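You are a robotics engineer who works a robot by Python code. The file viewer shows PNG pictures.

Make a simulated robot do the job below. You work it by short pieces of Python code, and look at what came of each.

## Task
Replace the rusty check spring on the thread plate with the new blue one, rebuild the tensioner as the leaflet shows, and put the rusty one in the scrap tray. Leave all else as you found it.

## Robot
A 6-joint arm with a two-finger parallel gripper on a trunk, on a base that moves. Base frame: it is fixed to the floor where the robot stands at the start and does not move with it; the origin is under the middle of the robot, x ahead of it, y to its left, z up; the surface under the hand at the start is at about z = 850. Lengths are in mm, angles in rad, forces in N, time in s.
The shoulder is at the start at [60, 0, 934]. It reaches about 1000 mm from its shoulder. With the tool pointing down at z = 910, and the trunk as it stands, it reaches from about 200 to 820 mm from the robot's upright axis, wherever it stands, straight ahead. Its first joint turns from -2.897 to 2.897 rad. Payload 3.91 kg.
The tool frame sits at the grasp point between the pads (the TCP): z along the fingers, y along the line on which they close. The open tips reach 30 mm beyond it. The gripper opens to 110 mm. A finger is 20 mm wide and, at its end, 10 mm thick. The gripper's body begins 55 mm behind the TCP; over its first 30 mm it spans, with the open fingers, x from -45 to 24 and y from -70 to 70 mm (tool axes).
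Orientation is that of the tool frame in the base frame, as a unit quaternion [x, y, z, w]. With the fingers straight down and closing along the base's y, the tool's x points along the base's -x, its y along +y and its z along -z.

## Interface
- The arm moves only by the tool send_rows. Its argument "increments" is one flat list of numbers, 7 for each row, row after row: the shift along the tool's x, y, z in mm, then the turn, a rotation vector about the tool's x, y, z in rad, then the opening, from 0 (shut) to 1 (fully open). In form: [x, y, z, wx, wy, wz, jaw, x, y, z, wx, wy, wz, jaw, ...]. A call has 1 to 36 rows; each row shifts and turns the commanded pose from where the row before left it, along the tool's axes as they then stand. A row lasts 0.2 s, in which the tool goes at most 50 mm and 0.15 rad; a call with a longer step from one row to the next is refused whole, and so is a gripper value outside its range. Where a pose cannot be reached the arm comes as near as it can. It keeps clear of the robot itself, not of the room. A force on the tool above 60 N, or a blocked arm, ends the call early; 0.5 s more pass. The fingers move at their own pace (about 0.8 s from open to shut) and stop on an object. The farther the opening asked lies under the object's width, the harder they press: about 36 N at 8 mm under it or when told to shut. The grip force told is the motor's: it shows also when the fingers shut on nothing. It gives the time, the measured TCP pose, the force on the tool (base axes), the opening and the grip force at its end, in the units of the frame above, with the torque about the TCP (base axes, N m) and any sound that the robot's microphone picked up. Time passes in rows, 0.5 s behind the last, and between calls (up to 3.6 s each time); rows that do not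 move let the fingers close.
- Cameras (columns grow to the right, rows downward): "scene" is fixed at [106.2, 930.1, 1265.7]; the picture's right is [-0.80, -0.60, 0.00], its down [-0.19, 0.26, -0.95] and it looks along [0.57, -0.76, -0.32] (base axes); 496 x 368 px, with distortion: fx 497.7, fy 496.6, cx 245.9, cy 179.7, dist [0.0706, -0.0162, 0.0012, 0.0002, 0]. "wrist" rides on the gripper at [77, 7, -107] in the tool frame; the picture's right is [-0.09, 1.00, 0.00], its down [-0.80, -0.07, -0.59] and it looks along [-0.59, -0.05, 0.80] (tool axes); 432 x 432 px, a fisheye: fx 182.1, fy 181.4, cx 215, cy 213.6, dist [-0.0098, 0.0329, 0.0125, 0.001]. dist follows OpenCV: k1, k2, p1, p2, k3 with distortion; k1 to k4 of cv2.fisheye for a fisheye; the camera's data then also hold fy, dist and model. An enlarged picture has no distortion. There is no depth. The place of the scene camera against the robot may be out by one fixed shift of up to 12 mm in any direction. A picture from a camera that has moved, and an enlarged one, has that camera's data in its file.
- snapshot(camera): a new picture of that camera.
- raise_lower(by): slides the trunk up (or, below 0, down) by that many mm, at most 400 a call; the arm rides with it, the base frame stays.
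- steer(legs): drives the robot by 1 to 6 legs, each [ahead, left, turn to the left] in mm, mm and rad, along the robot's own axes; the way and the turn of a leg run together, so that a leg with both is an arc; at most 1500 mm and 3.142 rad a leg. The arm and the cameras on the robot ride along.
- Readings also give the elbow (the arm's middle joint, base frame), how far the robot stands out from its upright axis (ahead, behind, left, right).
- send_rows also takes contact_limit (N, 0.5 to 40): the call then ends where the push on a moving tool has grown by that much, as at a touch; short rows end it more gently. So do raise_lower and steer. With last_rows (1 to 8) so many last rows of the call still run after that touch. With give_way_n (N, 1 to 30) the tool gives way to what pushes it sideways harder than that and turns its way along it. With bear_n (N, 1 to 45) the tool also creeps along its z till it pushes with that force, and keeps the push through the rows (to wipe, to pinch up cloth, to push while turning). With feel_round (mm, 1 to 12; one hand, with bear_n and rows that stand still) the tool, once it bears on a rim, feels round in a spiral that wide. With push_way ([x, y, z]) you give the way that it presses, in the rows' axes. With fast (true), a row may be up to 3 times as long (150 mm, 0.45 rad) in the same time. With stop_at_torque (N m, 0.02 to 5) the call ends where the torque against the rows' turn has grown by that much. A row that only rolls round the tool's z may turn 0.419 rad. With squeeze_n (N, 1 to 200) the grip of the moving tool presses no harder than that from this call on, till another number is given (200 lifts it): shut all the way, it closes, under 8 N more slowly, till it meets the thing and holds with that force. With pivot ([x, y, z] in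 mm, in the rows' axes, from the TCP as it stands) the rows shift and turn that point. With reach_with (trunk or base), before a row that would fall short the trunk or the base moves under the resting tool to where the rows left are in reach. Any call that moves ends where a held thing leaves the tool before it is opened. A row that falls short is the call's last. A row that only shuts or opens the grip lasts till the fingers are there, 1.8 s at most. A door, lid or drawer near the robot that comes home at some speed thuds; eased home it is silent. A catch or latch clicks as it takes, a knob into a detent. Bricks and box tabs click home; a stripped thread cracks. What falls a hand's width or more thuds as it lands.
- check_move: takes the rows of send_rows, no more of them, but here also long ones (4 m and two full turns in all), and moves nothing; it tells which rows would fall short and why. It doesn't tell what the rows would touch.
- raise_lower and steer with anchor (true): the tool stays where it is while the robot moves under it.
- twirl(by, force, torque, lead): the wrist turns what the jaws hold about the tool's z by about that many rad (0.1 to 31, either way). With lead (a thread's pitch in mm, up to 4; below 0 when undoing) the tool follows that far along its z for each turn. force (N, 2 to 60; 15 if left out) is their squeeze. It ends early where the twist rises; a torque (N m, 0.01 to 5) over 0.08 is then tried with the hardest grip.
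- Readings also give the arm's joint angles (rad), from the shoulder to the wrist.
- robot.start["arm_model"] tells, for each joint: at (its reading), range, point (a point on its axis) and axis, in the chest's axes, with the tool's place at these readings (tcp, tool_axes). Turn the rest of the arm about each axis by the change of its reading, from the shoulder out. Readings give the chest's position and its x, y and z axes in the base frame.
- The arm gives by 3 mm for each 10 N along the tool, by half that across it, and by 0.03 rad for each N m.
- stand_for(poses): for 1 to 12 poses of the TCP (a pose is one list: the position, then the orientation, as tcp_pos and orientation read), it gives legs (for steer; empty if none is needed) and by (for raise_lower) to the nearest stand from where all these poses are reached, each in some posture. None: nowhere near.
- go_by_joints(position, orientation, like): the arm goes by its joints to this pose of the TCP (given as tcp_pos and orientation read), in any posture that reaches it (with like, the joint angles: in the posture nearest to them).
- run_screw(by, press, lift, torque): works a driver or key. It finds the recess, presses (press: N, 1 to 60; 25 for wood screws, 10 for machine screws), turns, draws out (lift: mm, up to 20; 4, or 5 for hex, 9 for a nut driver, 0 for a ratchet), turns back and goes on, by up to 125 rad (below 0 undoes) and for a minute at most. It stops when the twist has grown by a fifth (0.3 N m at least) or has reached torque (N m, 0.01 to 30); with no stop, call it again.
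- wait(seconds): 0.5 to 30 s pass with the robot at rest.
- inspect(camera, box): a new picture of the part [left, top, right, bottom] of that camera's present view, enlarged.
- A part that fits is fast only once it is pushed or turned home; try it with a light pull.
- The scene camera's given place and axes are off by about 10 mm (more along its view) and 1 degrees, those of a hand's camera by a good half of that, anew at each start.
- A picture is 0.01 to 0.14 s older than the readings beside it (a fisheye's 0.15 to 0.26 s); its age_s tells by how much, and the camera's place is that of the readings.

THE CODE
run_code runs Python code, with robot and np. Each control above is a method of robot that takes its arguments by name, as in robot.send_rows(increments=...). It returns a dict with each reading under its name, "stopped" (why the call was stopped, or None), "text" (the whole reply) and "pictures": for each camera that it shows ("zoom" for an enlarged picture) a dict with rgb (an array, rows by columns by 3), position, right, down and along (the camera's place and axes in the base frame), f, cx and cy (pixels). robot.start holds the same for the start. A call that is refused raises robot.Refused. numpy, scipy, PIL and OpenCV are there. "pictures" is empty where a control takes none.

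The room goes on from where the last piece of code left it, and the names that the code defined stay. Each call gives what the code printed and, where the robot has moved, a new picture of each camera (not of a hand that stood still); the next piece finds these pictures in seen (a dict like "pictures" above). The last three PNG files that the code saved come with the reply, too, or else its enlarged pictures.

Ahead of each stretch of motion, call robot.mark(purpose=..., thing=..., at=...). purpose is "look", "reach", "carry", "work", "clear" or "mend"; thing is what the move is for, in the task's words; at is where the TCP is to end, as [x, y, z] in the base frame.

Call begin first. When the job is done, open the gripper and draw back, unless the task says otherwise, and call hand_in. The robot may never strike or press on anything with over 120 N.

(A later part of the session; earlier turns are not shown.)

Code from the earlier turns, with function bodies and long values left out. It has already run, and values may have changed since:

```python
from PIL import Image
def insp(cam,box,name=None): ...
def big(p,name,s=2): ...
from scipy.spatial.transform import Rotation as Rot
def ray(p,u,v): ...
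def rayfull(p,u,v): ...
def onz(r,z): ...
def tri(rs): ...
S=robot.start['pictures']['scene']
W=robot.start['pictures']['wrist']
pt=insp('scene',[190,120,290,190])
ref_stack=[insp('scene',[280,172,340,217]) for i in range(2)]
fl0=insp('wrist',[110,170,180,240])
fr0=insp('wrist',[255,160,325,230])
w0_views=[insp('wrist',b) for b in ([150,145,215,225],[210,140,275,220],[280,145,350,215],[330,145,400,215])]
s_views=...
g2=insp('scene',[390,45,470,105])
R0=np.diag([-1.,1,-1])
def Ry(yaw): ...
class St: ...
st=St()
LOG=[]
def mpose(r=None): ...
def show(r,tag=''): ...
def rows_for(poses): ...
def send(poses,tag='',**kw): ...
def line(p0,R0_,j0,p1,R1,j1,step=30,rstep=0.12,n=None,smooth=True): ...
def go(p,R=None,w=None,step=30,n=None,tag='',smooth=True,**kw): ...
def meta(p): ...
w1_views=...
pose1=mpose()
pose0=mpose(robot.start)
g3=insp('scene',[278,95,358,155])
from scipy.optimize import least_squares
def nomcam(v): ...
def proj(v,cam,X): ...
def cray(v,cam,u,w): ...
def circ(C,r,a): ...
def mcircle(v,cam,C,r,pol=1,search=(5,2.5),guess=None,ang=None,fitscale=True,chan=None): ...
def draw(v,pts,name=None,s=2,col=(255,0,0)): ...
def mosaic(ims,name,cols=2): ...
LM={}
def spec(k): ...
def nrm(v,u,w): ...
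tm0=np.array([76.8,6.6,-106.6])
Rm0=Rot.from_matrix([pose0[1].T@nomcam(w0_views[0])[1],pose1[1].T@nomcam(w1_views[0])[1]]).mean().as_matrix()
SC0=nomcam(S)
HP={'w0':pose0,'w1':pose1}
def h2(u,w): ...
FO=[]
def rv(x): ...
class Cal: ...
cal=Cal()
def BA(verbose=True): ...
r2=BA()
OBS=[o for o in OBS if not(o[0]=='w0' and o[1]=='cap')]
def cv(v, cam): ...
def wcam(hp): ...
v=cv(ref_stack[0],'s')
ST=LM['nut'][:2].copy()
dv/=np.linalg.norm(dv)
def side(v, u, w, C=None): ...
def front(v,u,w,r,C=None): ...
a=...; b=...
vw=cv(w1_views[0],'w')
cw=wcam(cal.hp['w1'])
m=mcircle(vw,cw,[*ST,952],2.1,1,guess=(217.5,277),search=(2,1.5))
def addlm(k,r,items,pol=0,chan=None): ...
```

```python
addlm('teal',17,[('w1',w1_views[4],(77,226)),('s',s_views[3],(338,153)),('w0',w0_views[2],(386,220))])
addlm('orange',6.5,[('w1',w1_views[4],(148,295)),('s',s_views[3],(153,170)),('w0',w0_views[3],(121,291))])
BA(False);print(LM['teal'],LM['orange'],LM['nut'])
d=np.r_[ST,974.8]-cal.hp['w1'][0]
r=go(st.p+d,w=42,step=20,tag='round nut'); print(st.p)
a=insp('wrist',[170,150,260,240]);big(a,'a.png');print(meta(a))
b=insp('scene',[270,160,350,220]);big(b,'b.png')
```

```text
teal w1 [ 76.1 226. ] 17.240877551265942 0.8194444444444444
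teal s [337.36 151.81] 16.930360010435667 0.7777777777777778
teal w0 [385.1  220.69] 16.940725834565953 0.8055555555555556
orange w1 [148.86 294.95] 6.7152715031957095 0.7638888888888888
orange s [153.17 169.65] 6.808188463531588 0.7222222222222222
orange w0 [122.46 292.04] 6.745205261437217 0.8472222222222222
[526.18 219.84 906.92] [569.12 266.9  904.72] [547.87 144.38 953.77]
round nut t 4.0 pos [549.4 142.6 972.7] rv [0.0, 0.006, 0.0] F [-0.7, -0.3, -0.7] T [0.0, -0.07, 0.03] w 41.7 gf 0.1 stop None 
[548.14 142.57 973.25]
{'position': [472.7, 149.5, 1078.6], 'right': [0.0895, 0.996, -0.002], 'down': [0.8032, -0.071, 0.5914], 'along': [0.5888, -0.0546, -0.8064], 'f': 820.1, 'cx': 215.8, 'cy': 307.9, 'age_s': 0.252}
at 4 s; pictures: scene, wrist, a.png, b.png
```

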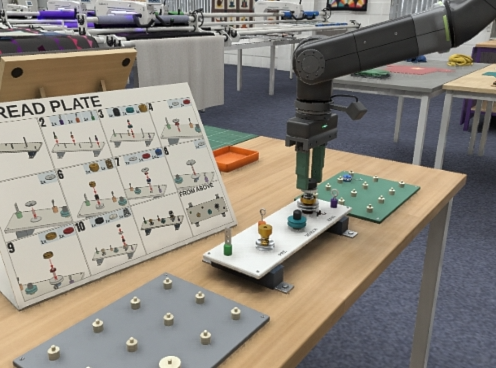

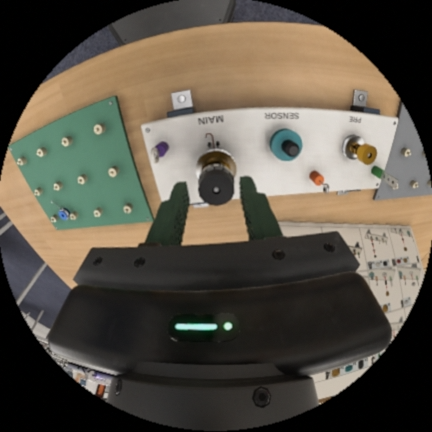

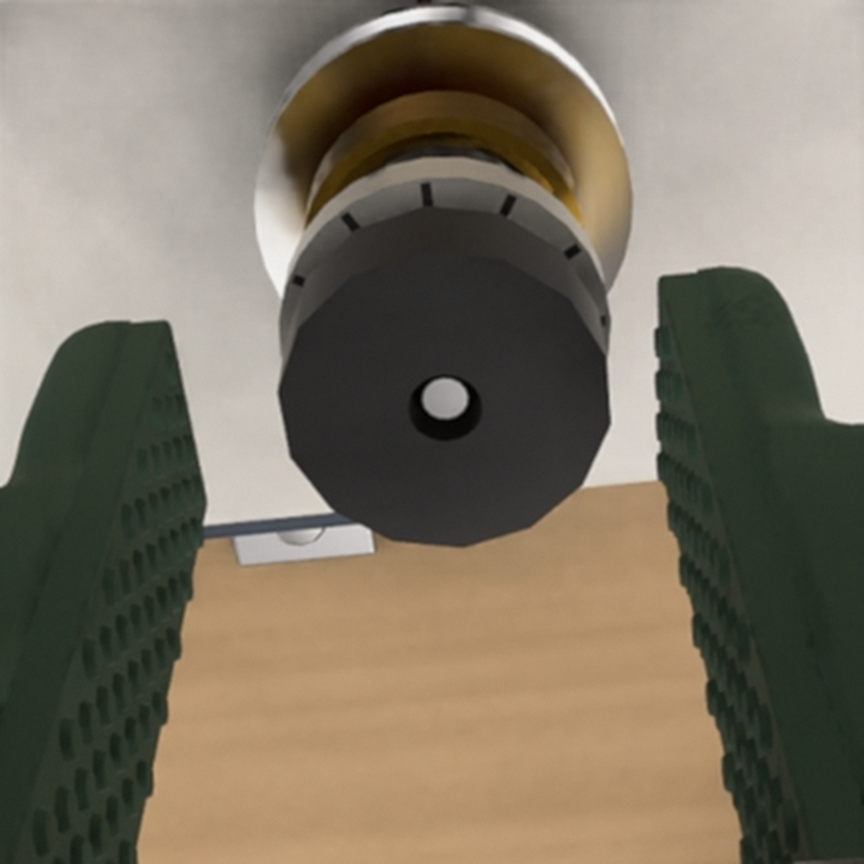

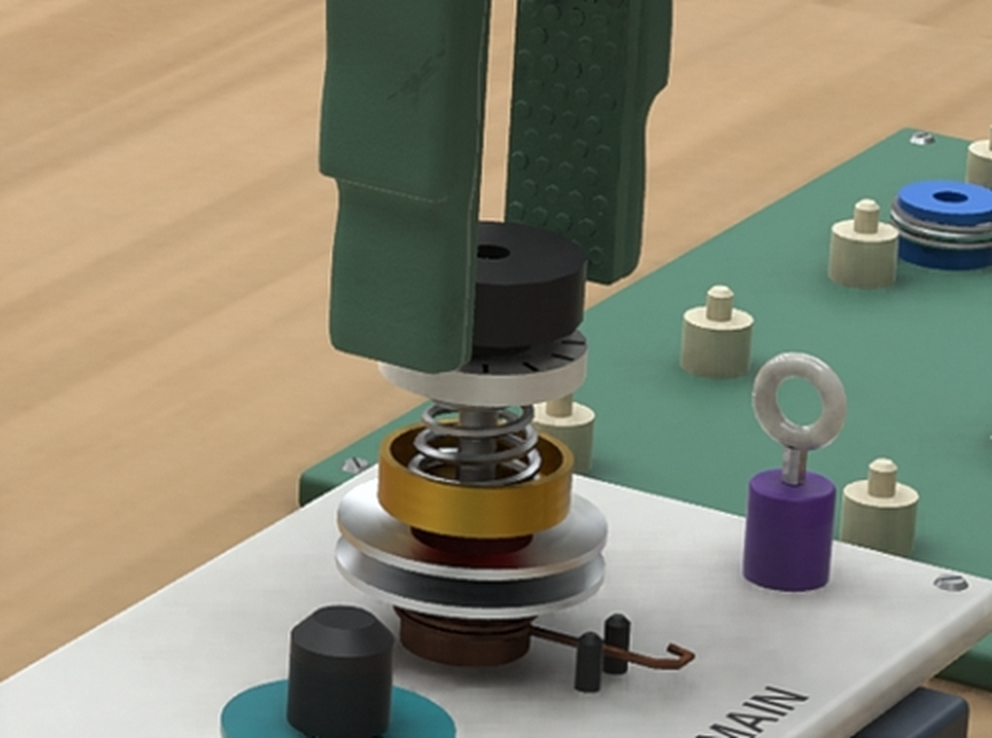

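```python
LM['stud']=np.r_[LM['nut'][:2],951.92]
SPEC={k:(6.5,1) for k in LM if k[0]=='p' and k[1].isdigit()}
SPEC.update(teal=(17,0),orange=(6.75,0),cap=(4.5,1),pre=(3.2,-1),nut=(3.23,-1),stud=(2.1,1))
OBS.append(('w1','stud',mcircle(w1_views[0],wcam(cal.hp['w1']),LM['stud'],2.1,1,guess=(217.5,277),search=(2,1.5))['n'],0.3/853))
OBS=[o for o in OBS if not(o[0]=='s' and o[1]=='cap')]
hidden=set()
def fish(X,hp):
    cam=wcam(hp); c=(np.atleast_2d(X)-cam[0])@cam[1]
    rr=np.hypot(c[:,0],c[:,1]); th=np.arctan2(rr,c[:,2]); k=W['dist']; td=th*(1+k[0]*th**2+k[1]*th**4+k[2]*th**6+k[3]*th**8)
    return np.c_[215+182.1*td*c[:,0]/rr,213.6+181.4*td*c[:,1]/rr],th
def wzoom(X,hp=None,half=36):
    uv=fish(X,hp or mpose())[0][0]; uv=np.clip(uv,half,432-half)
    return insp('wrist',[int(uv[0]-half),int(uv[1]-half),int(uv[0]+half),int(uv[1]+half)])
def szoom(X,half=30):
    c=(np.array(X)-cal.sc[0])@cal.sc[1]; u=245.9+497.7*c[0]/c[2]; w=179.7+496.6*c[1]/c[2]
    return insp('scene',[int(u-half),int(w-half*.75),int(u+half),int(w+half*.75)])
def occl(X,hp,wd,rad=7):
    Xt=hp[1].T@(X-hp[0]); 
    for s in np.linspace(0,1,200):
        q=cal.tm+(Xt-cal.tm)*s; m=rad*s
        if abs(q[0])<10+m and wd/2-m<abs(q[1])<wd/2+m+(10 if q[2]>5 else 18) and q[2]<30+m: return True
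        if q[2]<-50 and q[0]<24+m and abs(q[1])<70: return True
    return False
def locate(key=None,verbose=True,skip=()):
    hp0=mpose(); hp=hp0; wd=st.last['grip_width']; views=[]; todo=[]
    for k in SPEC:
        if k in hidden or k in skip: continue
        uv,th=fish(LM[k],hp)
        if th[0]>1.0 or occl(LM[k],hp,wd,SPEC[k][0]): continue
        for v in views:
            P=proj(v,wcam(hp),circ(LM[k],SPEC[k][0]+3,np.arange(8)*np.pi/4))
            if P.min()>3 and P.max()<428: break
        else:
            v=wzoom(LM[k],hp,40); views.append(v)
        todo.append((k,v))
    x=np.zeros(6)
    for it,srch in enumerate([(9,4,2),(2.5,1.5)]):
        ob=[]
        for k,v in todo:
            cam=wcam(hp); vv=cv(v,'w'); px=vv['f']/np.linalg.norm(LM[k]-cam[0])
            if it==0 and SPEC[k][0]<4: continue
            m=mcircle(vv,cam,LM[k],*SPEC[k],search=(max(4,1.8*px),3,2) if it==0 else srch,fitscale=it>0)
            if m and m['q']>0.6 and abs(m['s']-1)<0.05: ob.append((k,m['n'],(0.3 if k not in('teal','orange','pre') else 0.6)/v['f']))
        def res(x):
            cam=wcam((hp0[0]+x[:3],rv(x[3:])@hp0[1])); out=[x[:3]/1.5,x[3:]/0.002]
            for k,n,sg in ob:
                c=(LM[k]-cam[0])@cam[1]; out.append((c[:2]/c[2]-n)/sg)
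            return np.concatenate(out)
        s=least_squares(res,x,x_scale='jac',loss='soft_l1'); x=s.x; hp=(hp0[0]+x[:3],rv(x[3:])@hp0[1])
    tip=hp[0]+30*hp[1][:,2]
    if verbose: print('LOC',hp[0],'tip',tip,'rv',(Rot.from_matrix(hp[1]@R0.T).as_rotvec()*1000).round(1),'| loc-read',x[:3],(x[3:]*1000).round(1),'loc-cmd',hp[0]-st.p,'n',len(ob),'rms',round(float(np.sqrt(np.mean(res(x)[6:]**2))),2) if ob else None)
    if key:
        HP[key]=hp0
        for k,n,sg in ob: OBS.append((key,k,n*(1+cal.fs[1]),sg))
    st.hp=hp; st.tip=tip
    return hp
hp=locate('w2')
for sx,sy,u,w in [(1,-1,168,320),(-1,-1,207,503),(1,1,659,275)]: FO.append(('w','w2',sx,sy,41.8,nrm(a,*h2(u,w)),1.0/a['f']))
FO.append(('s','w2',1,-1,41.8,nrm(b,*h2(611,284)),1.5/b['f']))
print(BA());print(LM['nut'],LM['stud'],cal.hp['w2'][0])
Image.new('RGB',(8,8)).save('a.png')
```

```text
LOC [548.58 142.59 979.75] tip [548.41 142.46 949.75] rv [-4.2  5.7 -0.5] | loc-read [-0.82 -0.01  7.05] [-4.2 -0.3 -0.5] loc-cmd [0.44 0.01 6.5 ] n 15 rms 0.57
scene [10.29 -0.57  0.23] [-0.72  0.16 -0.95] wrist [-4.5   1.06  2.06] [ 0.44 -0.23  0.39] sd [0.41 0.28 0.58] [0.08 0.1  0.07] fg [-0.31  0.88 -0.01] fs [0.05 0.37]
w0 [ 0.3  -0.69 -0.18] [1.63 1.01 0.21]
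w1 [-0.09  0.43 -1.15] [ 1.35 -0.58 -0.53]
w2 [-0.23  0.17  5.63] [-3.41 -0.17 -0.37]
rms 0.3841410584236927 2.0710128061602373 []
[[ -0.43  -0.24]
 [  0.08   0.28]
 [ -0.04  -0.17]
 [ -0.51  -0.32]
 [ -0.66  -0.35]
 [ -0.19   0.71]
 [  0.48  -0.28]
 [  0.8   -0.96]
 [  0.92  -0.45]
 [ -0.24  -0.15]
 [ -2.2    0.09]
 [ -2.65   1.12]
 [  0.58  -0.17]
 [  0.16  -0.03]
 [ -0.37   0.45]
 [  0.61 -10.87]]
[548.15 144.57 952.92] [548.64 144.52 949.82] [549.17 142.77 978.33]
at 4 s; pictures: a.png
```

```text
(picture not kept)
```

```python
def wait(s=0.5,tag='wait'):
    r=robot.wait(seconds=s); st.last=r; show(r,tag); return r
def blank(): Image.new('RGB',(8,8)).save('a.png')
wait()
OBS[:]=[o for o in OBS if o[0]!='w2']; FO[:]=[o for o in FO if o[1]!='w2']; del HP['w2']
OBS[:]=[o for o in OBS if o[1]!='stud']; del LM['stud']; BA(False); LM['stud']=np.r_[LM['nut'][:2],951.92]
hp=locate('w2')
a=insp('wrist',[170,150,260,240]);big(a,'a.png');print(meta(a))
b=insp('scene',[270,160,350,220]);big(b,'b.png')
```

```text
wait t 4.5 pos [548.4 143.1 972.9] rv [0.0, 0.006, 0.0] F [-0.7, -0.7, -0.5] T [-0.02, 0.01, 0.0] w 41.7 gf 0.0 stop None 
LOC [548.62 142.69 974.57] tip [548.48 142.58 944.57] rv [-3.6  4.9 -0.2] | loc-read [ 0.22 -0.41  1.67] [-3.6 -1.1 -0.2] loc-cmd [0.49 0.11 1.32] n 14 rms 0.51
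{'position': [472.5, 149.5, 1079.0], 'right': [0.0894, 0.996, -0.0017], 'down': [0.8028, -0.071, 0.5919], 'along': [0.5894, -0.0543, -0.8059], 'f': 820.1, 'cx': 215.8, 'cy': 307.9, 'age_s': 0.226}
at 5 s; pictures: scene, wrist, a.png, b.png
```

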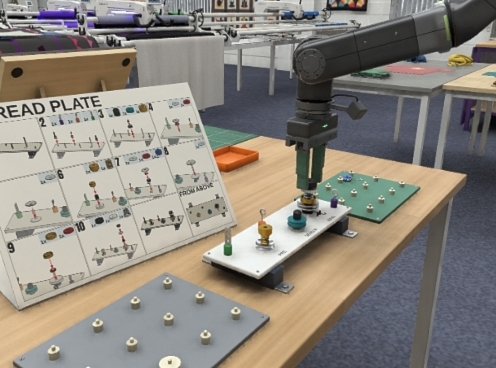

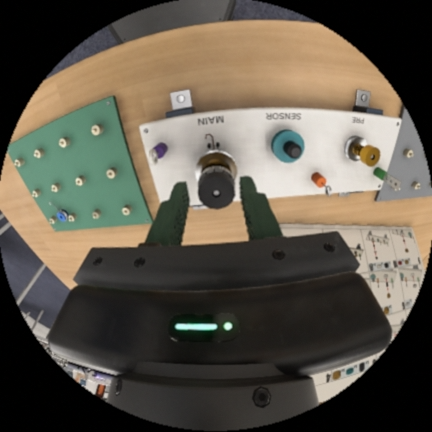

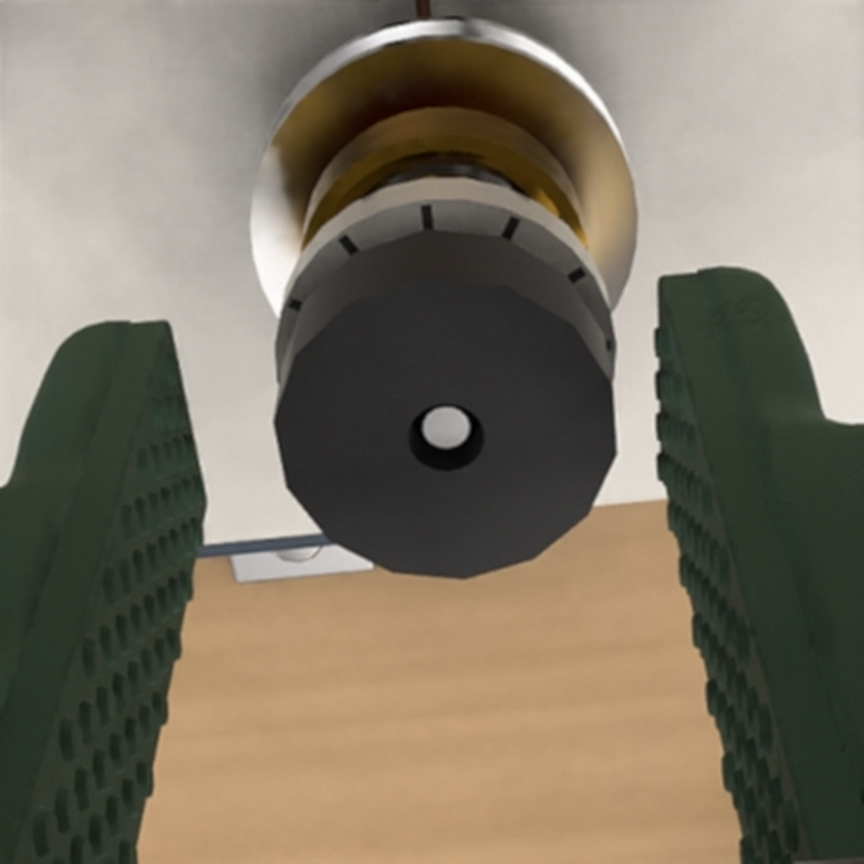

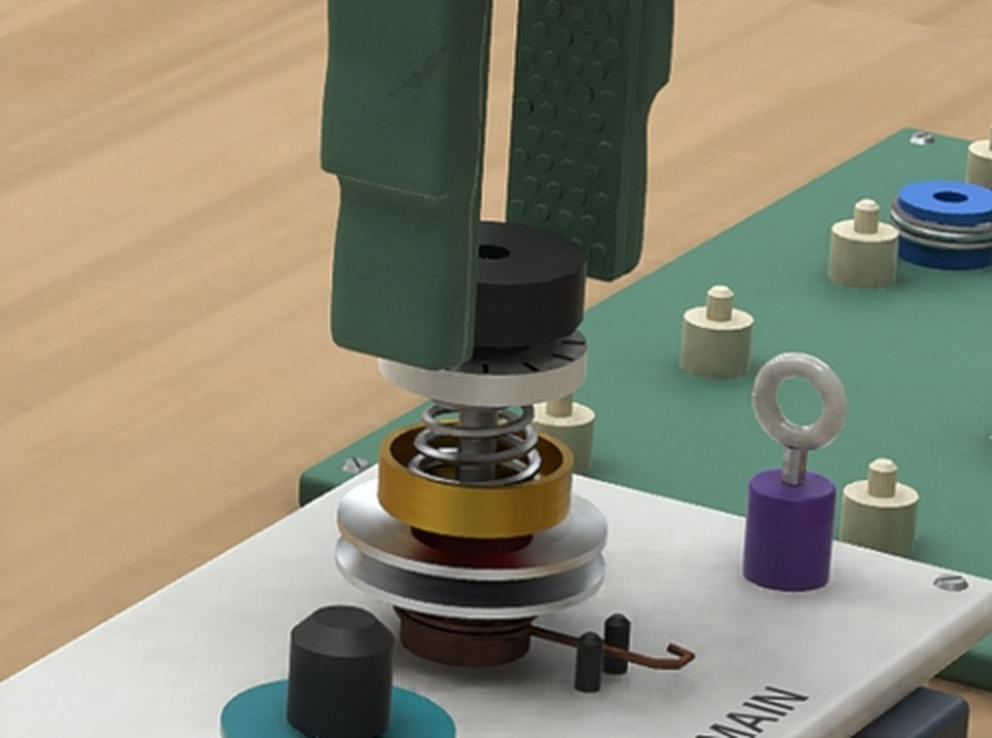

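```python
HS={'w1':[4,4,4,.006,.006,.006],'w1s':[1,1,1,.003,.003,.003]}
HP['w1s']=pose1
FO[:]=[(o[0],'w1s' if (o[0]=='s' and o[1]=='w1') else o[1])+o[2:] for o in FO]
HP['w0']=(np.array([430.1,-83.9,1130.6]),pose0[1])
HP['w2']=(np.array([548.4,142.8,973.0]),rv([0,0.005,0])@R0)
OBS.append(('w1','stud',mcircle(w1_views[0],wcam(cal.hp['w1']),LM['stud'],2.1,1,guess=(217.5,277),search=(2,1.5))['n'],0.3/853))
for sx,sy,u,w in [(1,-1,168,320),(-1,-1,207,503),(1,1,659,275)]: FO.append(('w','w2',sx,sy,41.8,nrm(a,*h2(u,w)),1.0/a['f']))
FO.append(('s','w2',1,-1,41.8,nrm(b,*h2(611,282)),1.5/b['f']))
def BA(verbose=True):
    names=sorted(LM); hk=sorted(HP); hs=np.array([HS.get(k,[.4,.4,.4,.0015,.0015,.0015]) for k in hk])
    ci={k:i for i,k in enumerate(hk+['s'])}; li={k:i for i,k in enumerate(names)}
    oc=np.array([ci[o[0]] for o in OBS]); ol=np.array([li[o[1]] for o in OBS]); on=np.array([o[2] for o in OBS]); osg=np.array([o[3] for o in OBS])[:,None]; ow=np.array([int(o[0]!='s') for o in OBS])
    def unpack(x):
        sc=(SC0[0]+x[0:3],SC0[1]@rv(x[3:6])); tm=tm0+x[6:9]; Rm=Rm0@rv(x[9:12]); fg=x[12:15]; fs=x[15:17]
        o=17; hp={k:(HP[k][0]+x[o+6*i:o+6*i+3],rv(x[o+6*i+3:o+6*i+6])@HP[k][1]) for i,k in enumerate(hk)}; o+=6*len(hk)
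        return sc,tm,Rm,fg,fs,hp,x[o:].reshape(-1,3)
    def res(x,parts=False):
        sc,tm,Rm,fg,fs,hp,L=unpack(x)
        cams={k:(p+R@tm,R@Rm) for k,(p,R) in hp.items()}; cams['s']=sc
        CP=np.array([cams[k][0] for k in ci]);CR=np.array([cams[k][1] for k in ci])
        c=np.einsum('ni,nij->nj',L[ol]-CP[oc],CR[oc]); r1=(c[:,:2]/c[:,2:]*(1+fs[ow])[:,None]-on)/osg
        r2=[]
        for cm,key,sx,sy,wd,n,sg in FO:
            X=hp[key][0]+hp[key][1]@np.array([sx*(10+fg[0]),sy*(wd/2+fg[1]),30+fg[2]]); cc=cams['s' if cm=='s' else key]
            c=(X-cc[0])@cc[1]; r2.append((c[:2]/c[2]*(1+fs[int(cm!='s')])-n)/sg)
        pr=[x[0:3]/10,x[3:6]/0.017,x[6:9]/5,x[9:12]/0.01,x[12:15]/[0.5,0.5,0.3],x[15:17]/0.003,(x[17:17+6*len(hk)].reshape(-1,6)/hs).ravel(),(L[li['nut'],:2]-L[li['stud'],:2])/0.1]
        for grp,sg in (([k for k in names if k[0]=='p' and k[1].isdigit()],0.03),([k for k in names if k[:2]=='gs'],0.1),([k for k in names if k[:2]=='ps'],0.1)):
            z=np.array([L[li[k],2] for k in grp]); pr.append((z-z.mean())/sg)
        if parts: return np.array(r1),np.array(r2)
        return np.concatenate([np.ravel(r1),np.ravel(r2)]+pr)
    x0=np.r_[np.zeros(17+6*len(hk)),np.ravel([LM[k] for k in names])]
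    if hasattr(cal,'x'): x0[:17]=cal.x[:17]
    s=least_squares(res,x0,x_scale='jac',loss='soft_l1',f_scale=1.5,max_nfev=40); cal.x=s.x
    cal.sc,cal.tm,cal.Rm,cal.fg,cal.fs,cal.hp,L=unpack(s.x); LM.update({k:L[i].copy() for k,i in li.items()})
    if verbose:
        sd=np.sqrt(np.diag(np.linalg.inv(s.jac.T@s.jac)))
        print('scene',s.x[:3],np.degrees(s.x[3:6]),'wrist',s.x[6:9],np.degrees(s.x[9:12]),'sd',sd[6:9],np.degrees(sd[9:12]),'fg',cal.fg,'fs',cal.fs*100)
        for i,k in enumerate(hk): print(k,s.x[17+6*i:20+6*i],s.x[20+6*i:23+6*i]*1000)
        r1,r2=res(s.x,True); print('rms',np.sqrt((r1**2).mean()),np.sqrt((r2**2).mean()),[(o[0],o[1],r.round(1).tolist()) for o,r in zip(OBS,r1) if np.abs(r).max()>2])
        return r2
print(BA().round(1).tolist())
for k in ['nut','stud','p00','p03','p20','blue','psA']: print(k,LM[k])
hp=locate(); print('nut in tool',hp[1].T@(LM['nut']-hp[0])); blank()
```

```text
code20:37: RuntimeWarning: invalid value encountered in sqrt
  sd=np.sqrt(np.diag(np.linalg.inv(s.jac.T@s.jac)))
scene [10.05 -2.15 -0.27] [-0.72  0.12 -0.97] wrist [-4.73  1.09  2.32] [ 0.46 -0.24  0.34] sd [0.41 0.28 0.55] [0.1  0.1  0.07] fg [-0.31  0.85 -0.01] fs [-0.02  0.22]
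w0 [-0.12 -0.15 -0.17] [1.62 1.2  0.15]
w1 [-0.36  0.8  -1.32] [ 1.27 -0.21 -0.37]
w1s [-1.   -0.21 -0.86] [ 0.14  0.44 -0.13]
w2 [0.26 0.18 0.34] [-1.77 -0.92  0.15]
rms 0.3705485604286267 0.4395341753636671 []
[[-0.4, -0.5], [0.0, 0.1], [0.1, 0.1], [-0.5, 0.1], [-0.6, -0.4], [-0.2, 0.7], [0.5, -0.2], [0.7, -0.8], [0.3, -0.3], [-0.8, -0.0], [0.0, -0.7], [-0.3, 0.3], [0.7, -0.3], [0.2, -0.0], [-0.4, 0.6], [-0.3, 0.4]]
nut [547.62 144.9  953.17]
stud [547.63 144.91 951.3 ]
p00 [482.87  -2.42 868.15]
p03 [ 487.11 -194.12  868.15]
p20 [610.75   0.36 868.15]
blue [ 607.05 -151.51  870.18]
psA [498.08  74.96 888.74]
LOC [548.73 142.91 973.19] tip [548.6  142.85 943.2 ] rv [-2.1  4.3  0.1] | loc-read [ 0.33 -0.19  0.29] [-2.1 -1.7  0.1] loc-cmd [ 0.6   0.34 -0.06] n 15 rms 0.53
nut in tool [ 1.02  2.02 20.03]
at 5 s; pictures: a.png
```

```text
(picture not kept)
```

```python
def go(p,R=None,w=None,step=30,n=None,tag='',smooth=True,hold=2,**kw):
    R=st.R if R is None else R; j=st.jaw if w is None else w/110
    L=line(st.p,st.R,st.jaw,p,R,j,step=step,n=n,smooth=smooth)
    return send(L+[L[-1]]*hold,tag,**kw)
go(st.p+[-1.0,2.0,0.8],w=38,n=1,tag='centre')
hp=locate(); print('nut in tool',hp[1].T@(LM['nut']-hp[0]))
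e=hp[1].T@(LM['nut']-hp[0])
if np.abs(e[:2]).max()<0.7:
    robot.mark(purpose='work',thing='tensioner nut (unscrew)',at=[547.6,144.9,986])
    r=robot.twirl(by=-6.283,force=15,lead=-1.0); st.last=r; print(r['text'])
    b=insp('scene',[270,160,350,220]);big(b,'b.png')
else: blank()
```

```text
centre t 5.2 pos [548.  144.5 972.7] rv [-0.002, 0.006, 0.0] F [-0.3, 0.3, 0.7] T [0.0, -0.01, 0.0] w 38.1 gf 0.1 stop None 
LOC [547.82 144.83 973.76] tip [547.65 144.75 943.76] rv [-2.8  5.7 -0. ] | loc-read [-0.18  0.33  1.06] [-0.8 -0.3 -0. ] loc-cmd [ 0.68  0.26 -0.29] n 15 rms 0.49
nut in tool [ 0.08  0.12 20.6 ]
time_s: 25.3
tcp_pos: [548.2, 144.9, 976.8]
orientation: [0.868, -0.496, 0.004, 0.005]
contact_force: [-0.4, -0.5, 0.1]
mean force: [-1.09, -0.43, -2.65]
torque: [0.03, 0.0, 0.01]
grip_width: 45.1
grasp_force: 0.0
joint angles: [-0.422, 0.527, 0.0, 1.328, -0.012, 1.288, -1.677]
elbow: [217.4, 73.0, 1332.2]
trunk travel left (down, up): [-349.0, 191.0]
robot x, y, heading: [2.6, -2.1, 0.003]
stands out: [609.0, 280.0, 280.0, 280.0]
chest position: [0.6, 1.0, 933.8]
chest axes: [[1.0, 0.0, -0.001], [0.0, 1.0, -0.0006], [0.001, 0.0006, 1.0]]
fingers rolled: -6.283
strokes: 4
at 25 s; pictures: scene, wrist, b.png
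```

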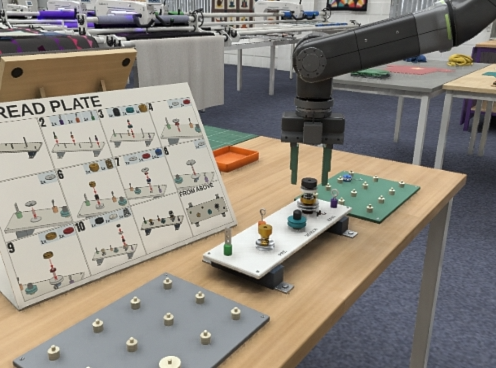

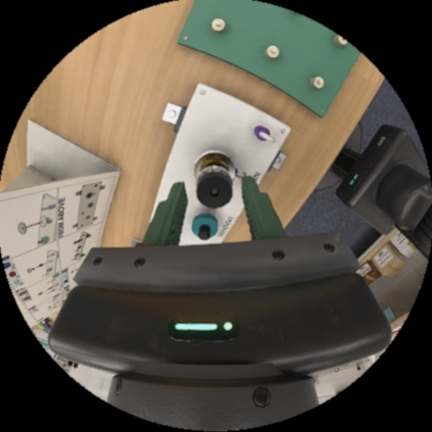

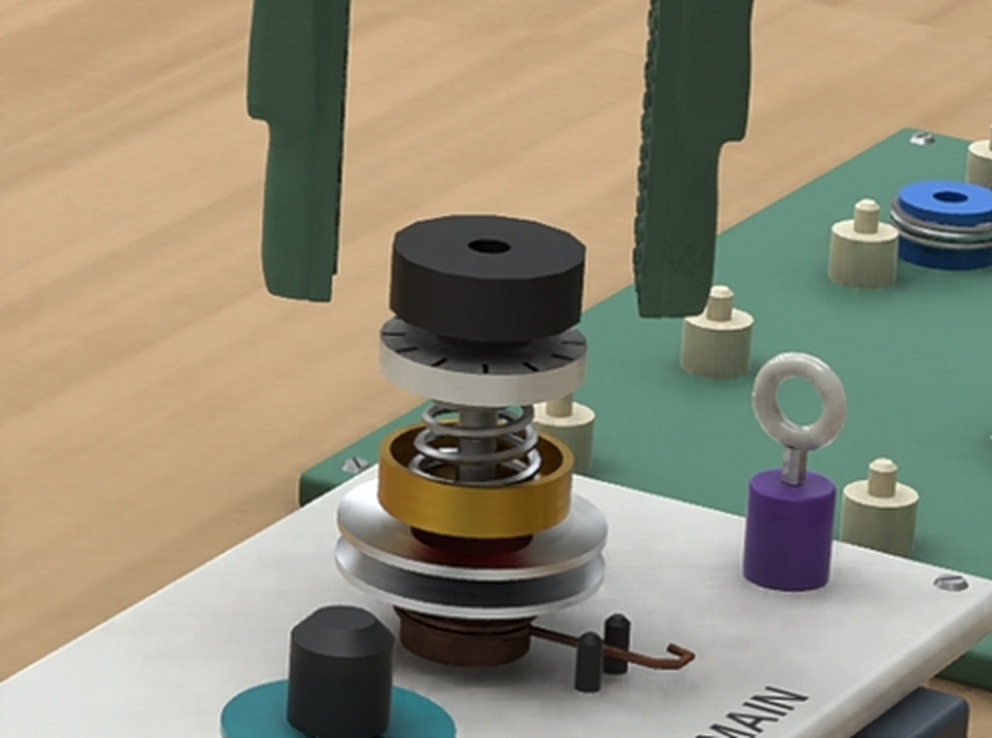

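```python
st.p,st.R=mpose(); st.jaw=45/110
def nutz(v,z0):
    vv=cv(v,'s'); C=np.r_[LM['stud'][:2],z0]
    m=mcircle(vv,cal.sc,C,3.23,-1,search=(3,2,1.5)); s=side(vv,*(m['c']*2+.5),C=LM['stud'][:2]); return s,m['q']
print(nutz(ref_stack[0],953.2),nutz(b,954.2))
hidden|={'nut','stud'}
hp=locate('w3')
a=wzoom(LM['stud'],half=40);big(a,'a.png');print(meta(a))
m=mcircle(cv(a,'w'),wcam(hp),LM['stud'],2.1,1,search=(6,3,2)); print(m['q'],m['s'],onz(cray(cv(a,'w'),wcam(hp),*m['c']),LM['stud'][2]))
if m['q']>0.7: OBS.append(('w3','stud',m['n']*(1+cal.fs[1]),0.3/a['f']))
c=nomcam(a); Rh=c[1]@Rm0.T; ph=c[0]-Rh@tm0; print(ph,Rot.from_matrix(Rh@mpose()[1].T).as_rotvec()*1000)
HP['w3']=((ph+mpose()[0])/2,Rot.from_matrix([Rh,mpose()[1]]).mean().as_matrix())
BA()
for k in ['nut','stud','p00','blue']: print(k,LM[k])
hp=locate(); print('stud in tool',hp[1].T@(LM['stud']-hp[0]),'axis',hp[1][:,2]*1000)
```

```text
(array([  0.01, 953.15]), np.float64(1.0)) (array([ -0.02, 954.08]), np.float64(1.0))
LOC [547.78 145.85 976.42] tip [547.84 145.48 946.42] rv [  -9.6   11.8 2103. ] | loc-read [-0.42  0.95 -0.38] [ 0.3 -0.  -0.3] loc-cmd [-0.42  0.95 -0.38] n 2 rms 0.07
{'position': [582.4, 76.1, 1084.6], 'right': [-0.9024, -0.431, 0.0025], 'down': [-0.3481, 0.7321, 0.5856], 'along': [-0.2541, 0.5275, -0.8106], 'f': 928.9, 'cx': 221.4, 'cy': 334.7, 'age_s': 0.225}
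1.0 0.9754288928861145 [547.48 145.02 951.3 ]
[549.34 144.39 977.13] [ 1.55 -1.11  1.23]
scene [10.71 -2.5  -0.47] [-0.71  0.13 -0.95] wrist [-4.73  1.17  2.62] [ 0.4  -0.27  0.37] sd [0.4  0.26 0.52] [0.09 0.09 0.06] fg [-0.33  0.78 -0.01] fs [-0.03  0.21]
w0 [-0.02 -0.29 -0.15] [1.72 1.49 0.35]
w1 [-0.04  0.5  -1.25] [ 1.42  0.43 -0.04]
w1s [-0.84 -0.17 -0.79] [ 0.13  0.41 -0.1 ]
w2 [ 0.57 -0.11  0.45] [-1.71 -0.53  0.46]
w3 [-0.33  0.52 -0.09] [ 0.78  0.57 -1.18]
rms 0.37267121659855534 0.44793793771813434 []
nut [548.03 144.58 953.13]
stud [548.03 144.59 951.29]
p00 [483.27  -2.68 868.11]
blue [ 607.38 -151.82  870.17]
LOC [548.32 145.33 976.66] tip [548.39 144.96 946.66] rv [  -9.7   11.9 2103.1] | loc-read [ 0.12  0.43 -0.14] [ 0.1 -0.1 -0.2] loc-cmd [ 0.12  0.43 -0.14] n 2 rms 0.06
stud in tool [ 0.19  0.51 25.37] axis [   2.07  -12.54 -999.92]
at 25 s; pictures: a.png
```

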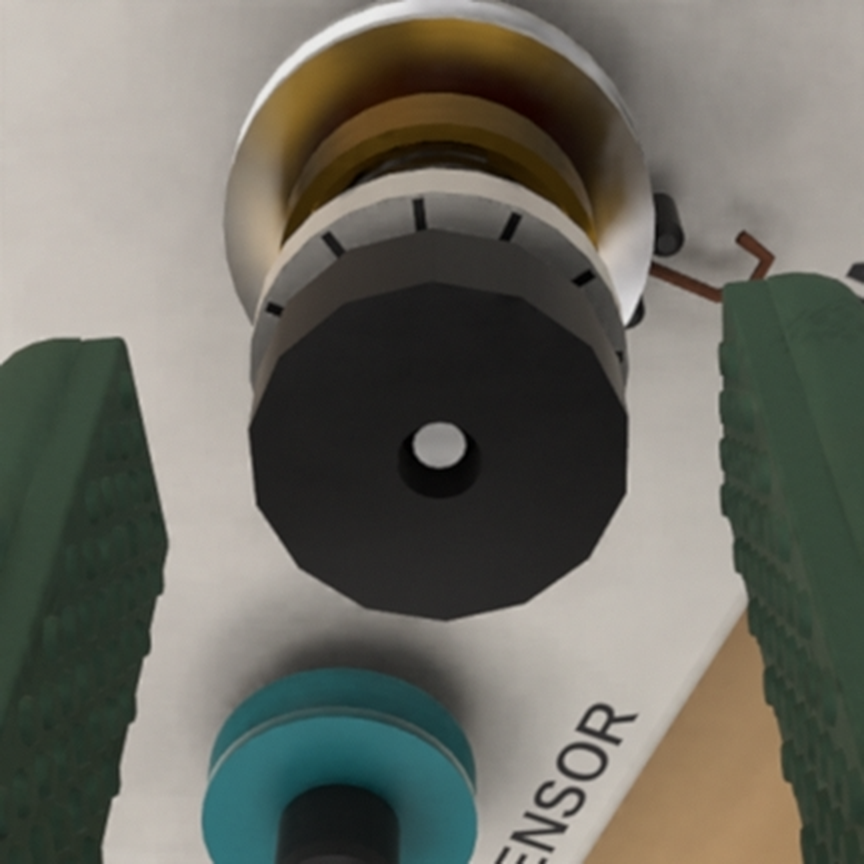

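```python
r=robot.check_move(increments=[0,0,0,0,0,0,0.41]); print(r['text'])
for tilt,pos in [(0,[960,-150,895]),(0.6,[935,-148,900]),(0.9,[930,-148,895])]:
    Rt=Rot.from_euler('z',-0.15).as_matrix()@Rot.from_euler('y',-tilt).as_matrix()@R0
    r=robot.check_move(increments=rows_for([(pos,Rt,0.2)])); print(tilt,r['text'])
print(robot.stand_for(poses=[[965,-150,890,0,1,0,0],[548,144,920,0,1,0,0],[483,-3,895,0,1,0,0],[548,144,1000,0,1,0,0]])['text'])
pt_=cv(pt,'s')
for uv in [(370,543),(680,420)]: print('tray',onz(cray(pt_,cal.sc,*h2(*uv)),850))
for uv in [(370,460),(680,338),(388,275)]: print('tray top',onz(cray(pt_,cal.sc,*h2(*uv)),873))
blank()
```

```text
every row is in reach
0 would fall short: row 1 (row 1: joint 3 at its end (1 is at the shoulder); short by 165.0 mm and 0.716 rad; no clear posture reaches the last pose from here; it does with the base 200.0 mm ahead and 0.0 to the left; with reach_with the robot looks for a place from which the rows are in reach)
0.6 every row is in reach
0.9 every row is in reach
legs: [[300.0, -75.0, 0.0]]
by: -100.0
tray [888.06 -31.54 850.  ]
tray [ 888.89 -173.07  850.  ]
tray top [887.9  -31.21 873.  ]
tray top [ 891.88 -176.28  873.  ]
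tray top [ 996.78 -174.72  873.  ]
at 25 s; pictures: scene, wrist, a.png
```

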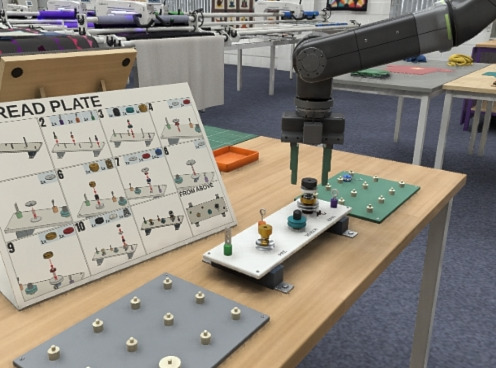

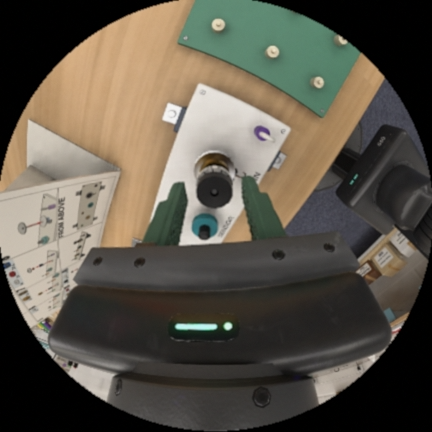

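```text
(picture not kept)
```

```python
def yaw_of(R): M=R@R0.T; return np.arctan2(M[1,0],M[0,0])
def raw(rows,tag='',**kw):
    r=robot.send_rows(increments=[float(x) for row in rows for x in row],**kw); st.last=r; st.jaw=rows[-1][6]
    for row in rows: st.p=st.p+st.R@np.array(row[:3],float); st.R=st.R@rv(row[3:6])
    if r['stopped']: st.p,st.R=mpose(r)
    show(r,tag); return r
j=40/110
raw([[0,0,0,0,0,2.09/5,j]]*5+[[0,0,2,0,0,0,j]]+[[0,0,0,0,0,0,j]]*2,'wind back')
hp=locate(); e=hp[1].T@(LM['stud']-hp[0]); print('stud in tool',e)
if np.abs(e[:2]).max()<0.8:
    r=robot.twirl(by=-12.566,force=15,lead=-1.0); st.last=r; print(r['text'])
    b=insp('scene',[270,160,350,220]);big(b,'b.png'); print(nutz(b,956))
else: blank()
```

```text
wind back t 27.0 pos [547.1 145.6 973.6] rv [-0.01, -0.006, 0.01] F [-0.2, 0.6, 0.3] T [0.0, 0.04, 0.02] w 40.3 gf 0.0 stop None 
LOC [547.06 145.2  974.53] tip [547.17 144.91 944.53] rv [-9.9 -3.6  7.5] | loc-read [-0.04 -0.4   0.93] [ 0.1  2.4 -2.5] loc-cmd [-1.14  0.33 -0.27] n 14 rms 0.46
stud in tool [-0.88 -0.39 23.24]
at 27 s; pictures: scene, wrist, a.png
```

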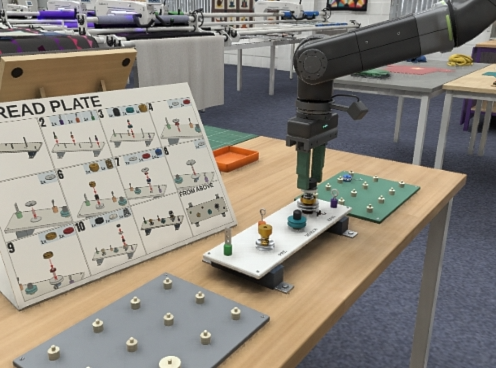

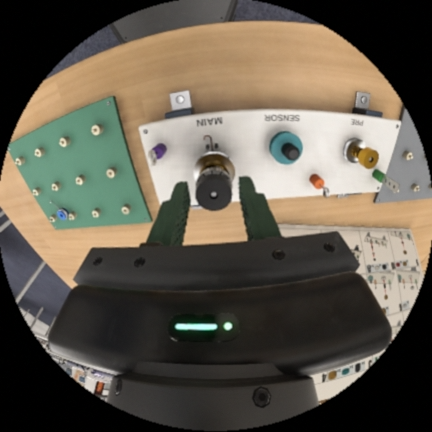

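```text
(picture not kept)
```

```python
def sync():  # take the located pose as the commanded one
    st.p,st.R=st.hp[0].copy(),st.hp[1].copy()
ST=LM['stud'][:2].copy()
sync(); go([*ST,974.5],R0,n=1,tag='true')
hp=locate(); e=hp[1].T@(LM['stud']-hp[0]); print('stud in tool',e)
if np.abs(e[:2]).max()<0.9:
    r=robot.twirl(by=-12.566,force=15,lead=-1.0); st.last=r; print(r['text'])
    b=insp('scene',[270,160,350,220]);big(b,'b.png'); print(nutz(b,956))
else: blank()
```

```text
true t 27.7 pos [547.7 145.6 973.6] rv [-0.004, 0.004, 0.002] F [0.8, -0.6, 0.2] T [-0.02, 0.0, 0.01] w 40.3 gf 0.0 stop None 
LOC [549.   145.69 974.96] tip [548.89 145.59 944.96] rv [-3.3  3.7  2.5] | loc-read [1.3  0.09 1.36] [ 0.7 -0.3  0.5] loc-cmd [0.97 1.1  0.46] n 14 rms 0.53
stud in tool [ 0.88 -1.02 23.67]
at 28 s; pictures: scene, wrist, a.png
```

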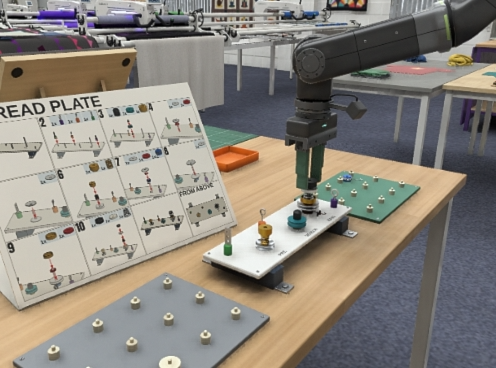

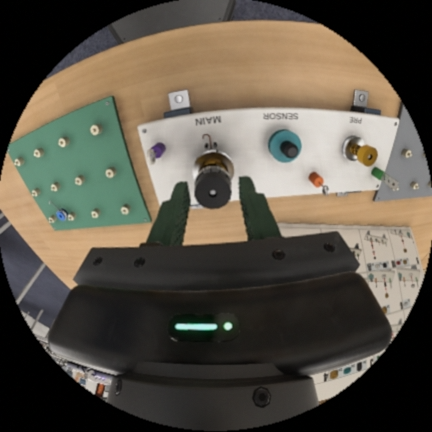

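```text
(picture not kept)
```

```python
AM=robot.start['arm_model']
def FK(q):
    T=np.eye(4)
    for i in range(7):
        ax=np.array(AM['axis'][i]); 
        if not ax.any(): continue
        Rr=rv(ax/np.linalg.norm(ax)*(q[i]-AM['at'][i])); pt0=np.array(AM['point'][i]); M=np.eye(4); M[:3,:3]=Rr; M[:3,3]=pt0-Rr@pt0; T=T@M
    return T[:3,:3]@np.array(AM['tcp'])+T[:3,3]+[0.3,0,933.7],T[:3,:3]@np.array(AM['tool_axes']).T
def IK(p,R,q0):
    def f(x):
        a,B=FK(np.insert(x,2,0)); return np.r_[a-p,300*Rot.from_matrix(B@R.T).as_rotvec()]
    return np.insert(least_squares(f,np.delete(q0,2)).x,2,0)
for tag,p,r in LOG:
    q=np.array(r['joint angles']); a_,B=FK(q)
    print(tag,q.tolist(),'fk',a_,(Rot.from_matrix(B@R0.T).as_rotvec()*1000).round(1),'q-qcmd',((q-IK(p,R0,q))*1000).round(1),r['chest position'],r['chest axes'][2],r['trunk travel left (down, up)'])
blank()
```

```text
over nut [-0.419, 0.454, 0.0, 1.216, 0.0, 1.473, 0.419] fk [ 540.08  142.72 1051.96] [-0.6  0.9 -0. ] q-qcmd [-3.  -4.3  0.   0.5 -0.2  4.8  3. ] [0.4, 1.0, 933.8] [0.0008, 0.0005, 1.0] [-349.0, 191.0]
round nut [-0.412, 0.531, 0.0, 1.333, 0.0, 1.281, 0.412] fk [547.96 142.34 973.19] [-1.4  2.7 -0. ] q-qcmd [ 0.2  0.9  0.  -1.1 -0.2  3.3 -0.1] [0.6, 1.1, 933.8] [0.0011, 0.0006, 1.0] [-349.0, 191.0]
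centre [-0.417, 0.529, 0.0, 1.333, -0.002, 1.283, 0.417] fk [546.99 144.23 974.33] [-3.2  2.   0.6] q-qcmd [-0.4  0.5  0.  -1.1 -2.2  3.7  0.4] [0.6, 1.1, 933.7] [0.001, 0.0006, 1.0] [-349.0, 191.0]
true [-0.417, 0.529, 0.0, 1.33, -0.002, 1.285, 0.417] fk [547.59 144.5  975.32] [-2.8  1.   0.6] q-qcmd [-1.1 -0.9  0.  -0.7 -2.2  3.7  1.1] [0.5, 1.1, 933.7] [0.001, 0.0006, 1.0] [-349.0, 191.0]
at 28 s; pictures: a.png
```

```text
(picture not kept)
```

```python
go(st.p+[-0.8,-1.0,-0.6],R0,n=1,tag='centre')
hp=locate(); e=hp[1].T@(LM['stud']-hp[0]); print('stud in tool',e)
r=robot.twirl(by=-12.566,force=15,lead=-1.0); st.last=r; print(r['text'])
b=insp('scene',[270,160,350,220]);big(b,'b.png'); print(nutz(b,956))
```

```text
centre t 28.4 pos [548.3 143.6 974.1] rv [-0.004, 0.004, 0.002] F [0.2, -0.3, 0.3] T [0.01, 0.02, 0.0] w 40.3 gf 0.0 stop None 
LOC [547.08 144.34 973.94] tip [546.95 144.25 943.94] rv [-3.3  4.1  2.4] | loc-read [-1.22  0.74 -0.16] [0.7 0.1 0.4] loc-cmd [-0.15  0.75  0.04] n 14 rms 0.49
stud in tool [-1.05  0.32 22.64]
time_s: 62.3
tcp_pos: [549.7, 144.9, 976.3]
orientation: [0.002, 1.0, -0.008, 0.0]
contact_force: [-0.1, 0.1, 0.5]
mean force: [-0.07, -0.39, -3.32]
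torque: [0.02, -0.03, 0.01]
grip_width: 45.0
grasp_force: 0.0
joint angles: [-0.422, 0.527, 0.0, 1.326, -0.014, 1.292, 0.429]
elbow: [217.6, 68.7, 1331.7]
trunk travel left (down, up): [-349.0, 191.0]
robot x, y, heading: [2.6, -2.1, 0.003]
stands out: [596.0, 280.0, 280.0, 280.0]
chest position: [0.6, 1.1, 933.8]
chest axes: [[1.0, 0.0, -0.001], [0.0, 1.0, -0.0006], [0.001, 0.0006, 1.0]]
fingers rolled: -12.566
strokes: 6
(array([  0.  , 956.03]), np.float64(1.0))
at 62 s; pictures: scene, wrist, b.png
```

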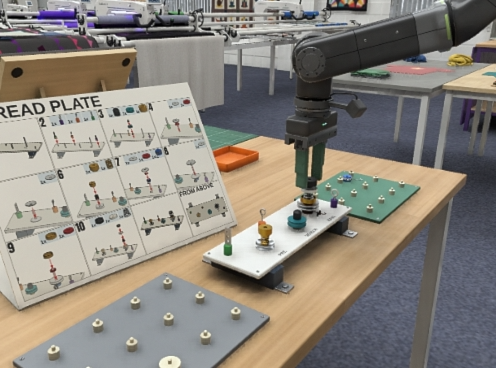

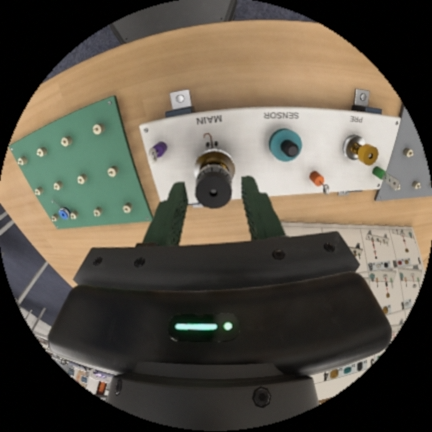

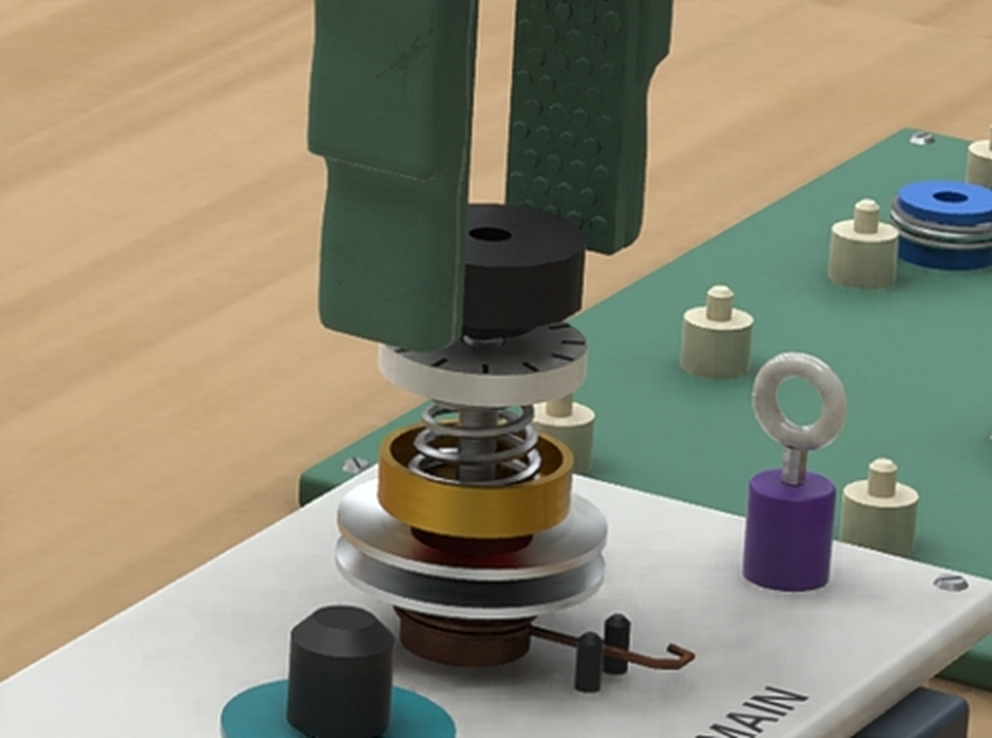

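```python
hp=locate(); e=hp[1].T@(LM['stud']-hp[0]); print('stud in tool',e)
sync(); go([*ST,976.3],R0,w=38,n=1,tag='true')
hp=locate(); e=hp[1].T@(LM['stud']-hp[0]); print('stud in tool',e, st.last['joint angles'])
r=robot.twirl(by=-31,force=15,lead=-1.0); st.last=r; print(r['text'])
b=insp('scene',[270,160,350,220]);big(b,'b.png'); print(nutz(b,961))
```

```text
LOC [549.1  145.4  977.23] tip [549.08 144.96 947.23] rv [-14.7   0.5  -2.2] | loc-read [-0.6   0.5   0.93] [1.3 0.5 1.8] loc-cmd [1.87 1.81 3.33] n 14 rms 0.4
stud in tool [ 1.05 -0.43 25.94]
true t 63.0 pos [546.3 144.1 976.4] rv [-0.004, -0.002, -0.002] F [0.1, -0.9, 0.4] T [0.0, 0.02, -0.03] w 37.8 gf 0.0 stop None 
LOC [546.61 144.14 976.91] tip [546.66 144.04 946.91] rv [-3.2 -1.4 -1.7] | loc-read [0.31 0.04 0.51] [0.8 0.6 0.3] loc-cmd [-1.42 -0.45  0.61] n 14 rms 0.48
stud in tool [-1.38  0.54 25.62] [-0.419, 0.522, 0.0, 1.333, -0.003, 1.285, 0.422]
time_s: 83.1
tcp_pos: [549.1, 143.6, 982.7]
orientation: [0.996, -0.084, 0.002, -0.001]
contact_force: [-0.5, -0.4, 0.1]
torque: [0.01, 0.04, 0.01]
grip_width: 28.9
grasp_force: 12.1
joint angles: [-0.414, 0.518, 0.0, 1.321, 0.002, 1.297, -2.56]
elbow: [214.8, 66.2, 1333.7]
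trunk travel left (down, up): [-349.0, 191.0]
robot x, y, heading: [2.6, -2.1, 0.003]
stands out: [651.0, 280.0, 280.0, 280.0]
chest position: [0.5, 1.1, 933.7]
chest axes: [[1.0, 0.0, -0.001], [0.0, 1.0, -0.0006], [0.001, 0.0006, 1.0]]
fingers rolled: -9.25
strokes: 4
stopped: it has come off its thread and is still held
(array([ -0.32, 961.44]), np.float64(0.4722222222222222))
at 83 s; pictures: scene, wrist, b.png
```

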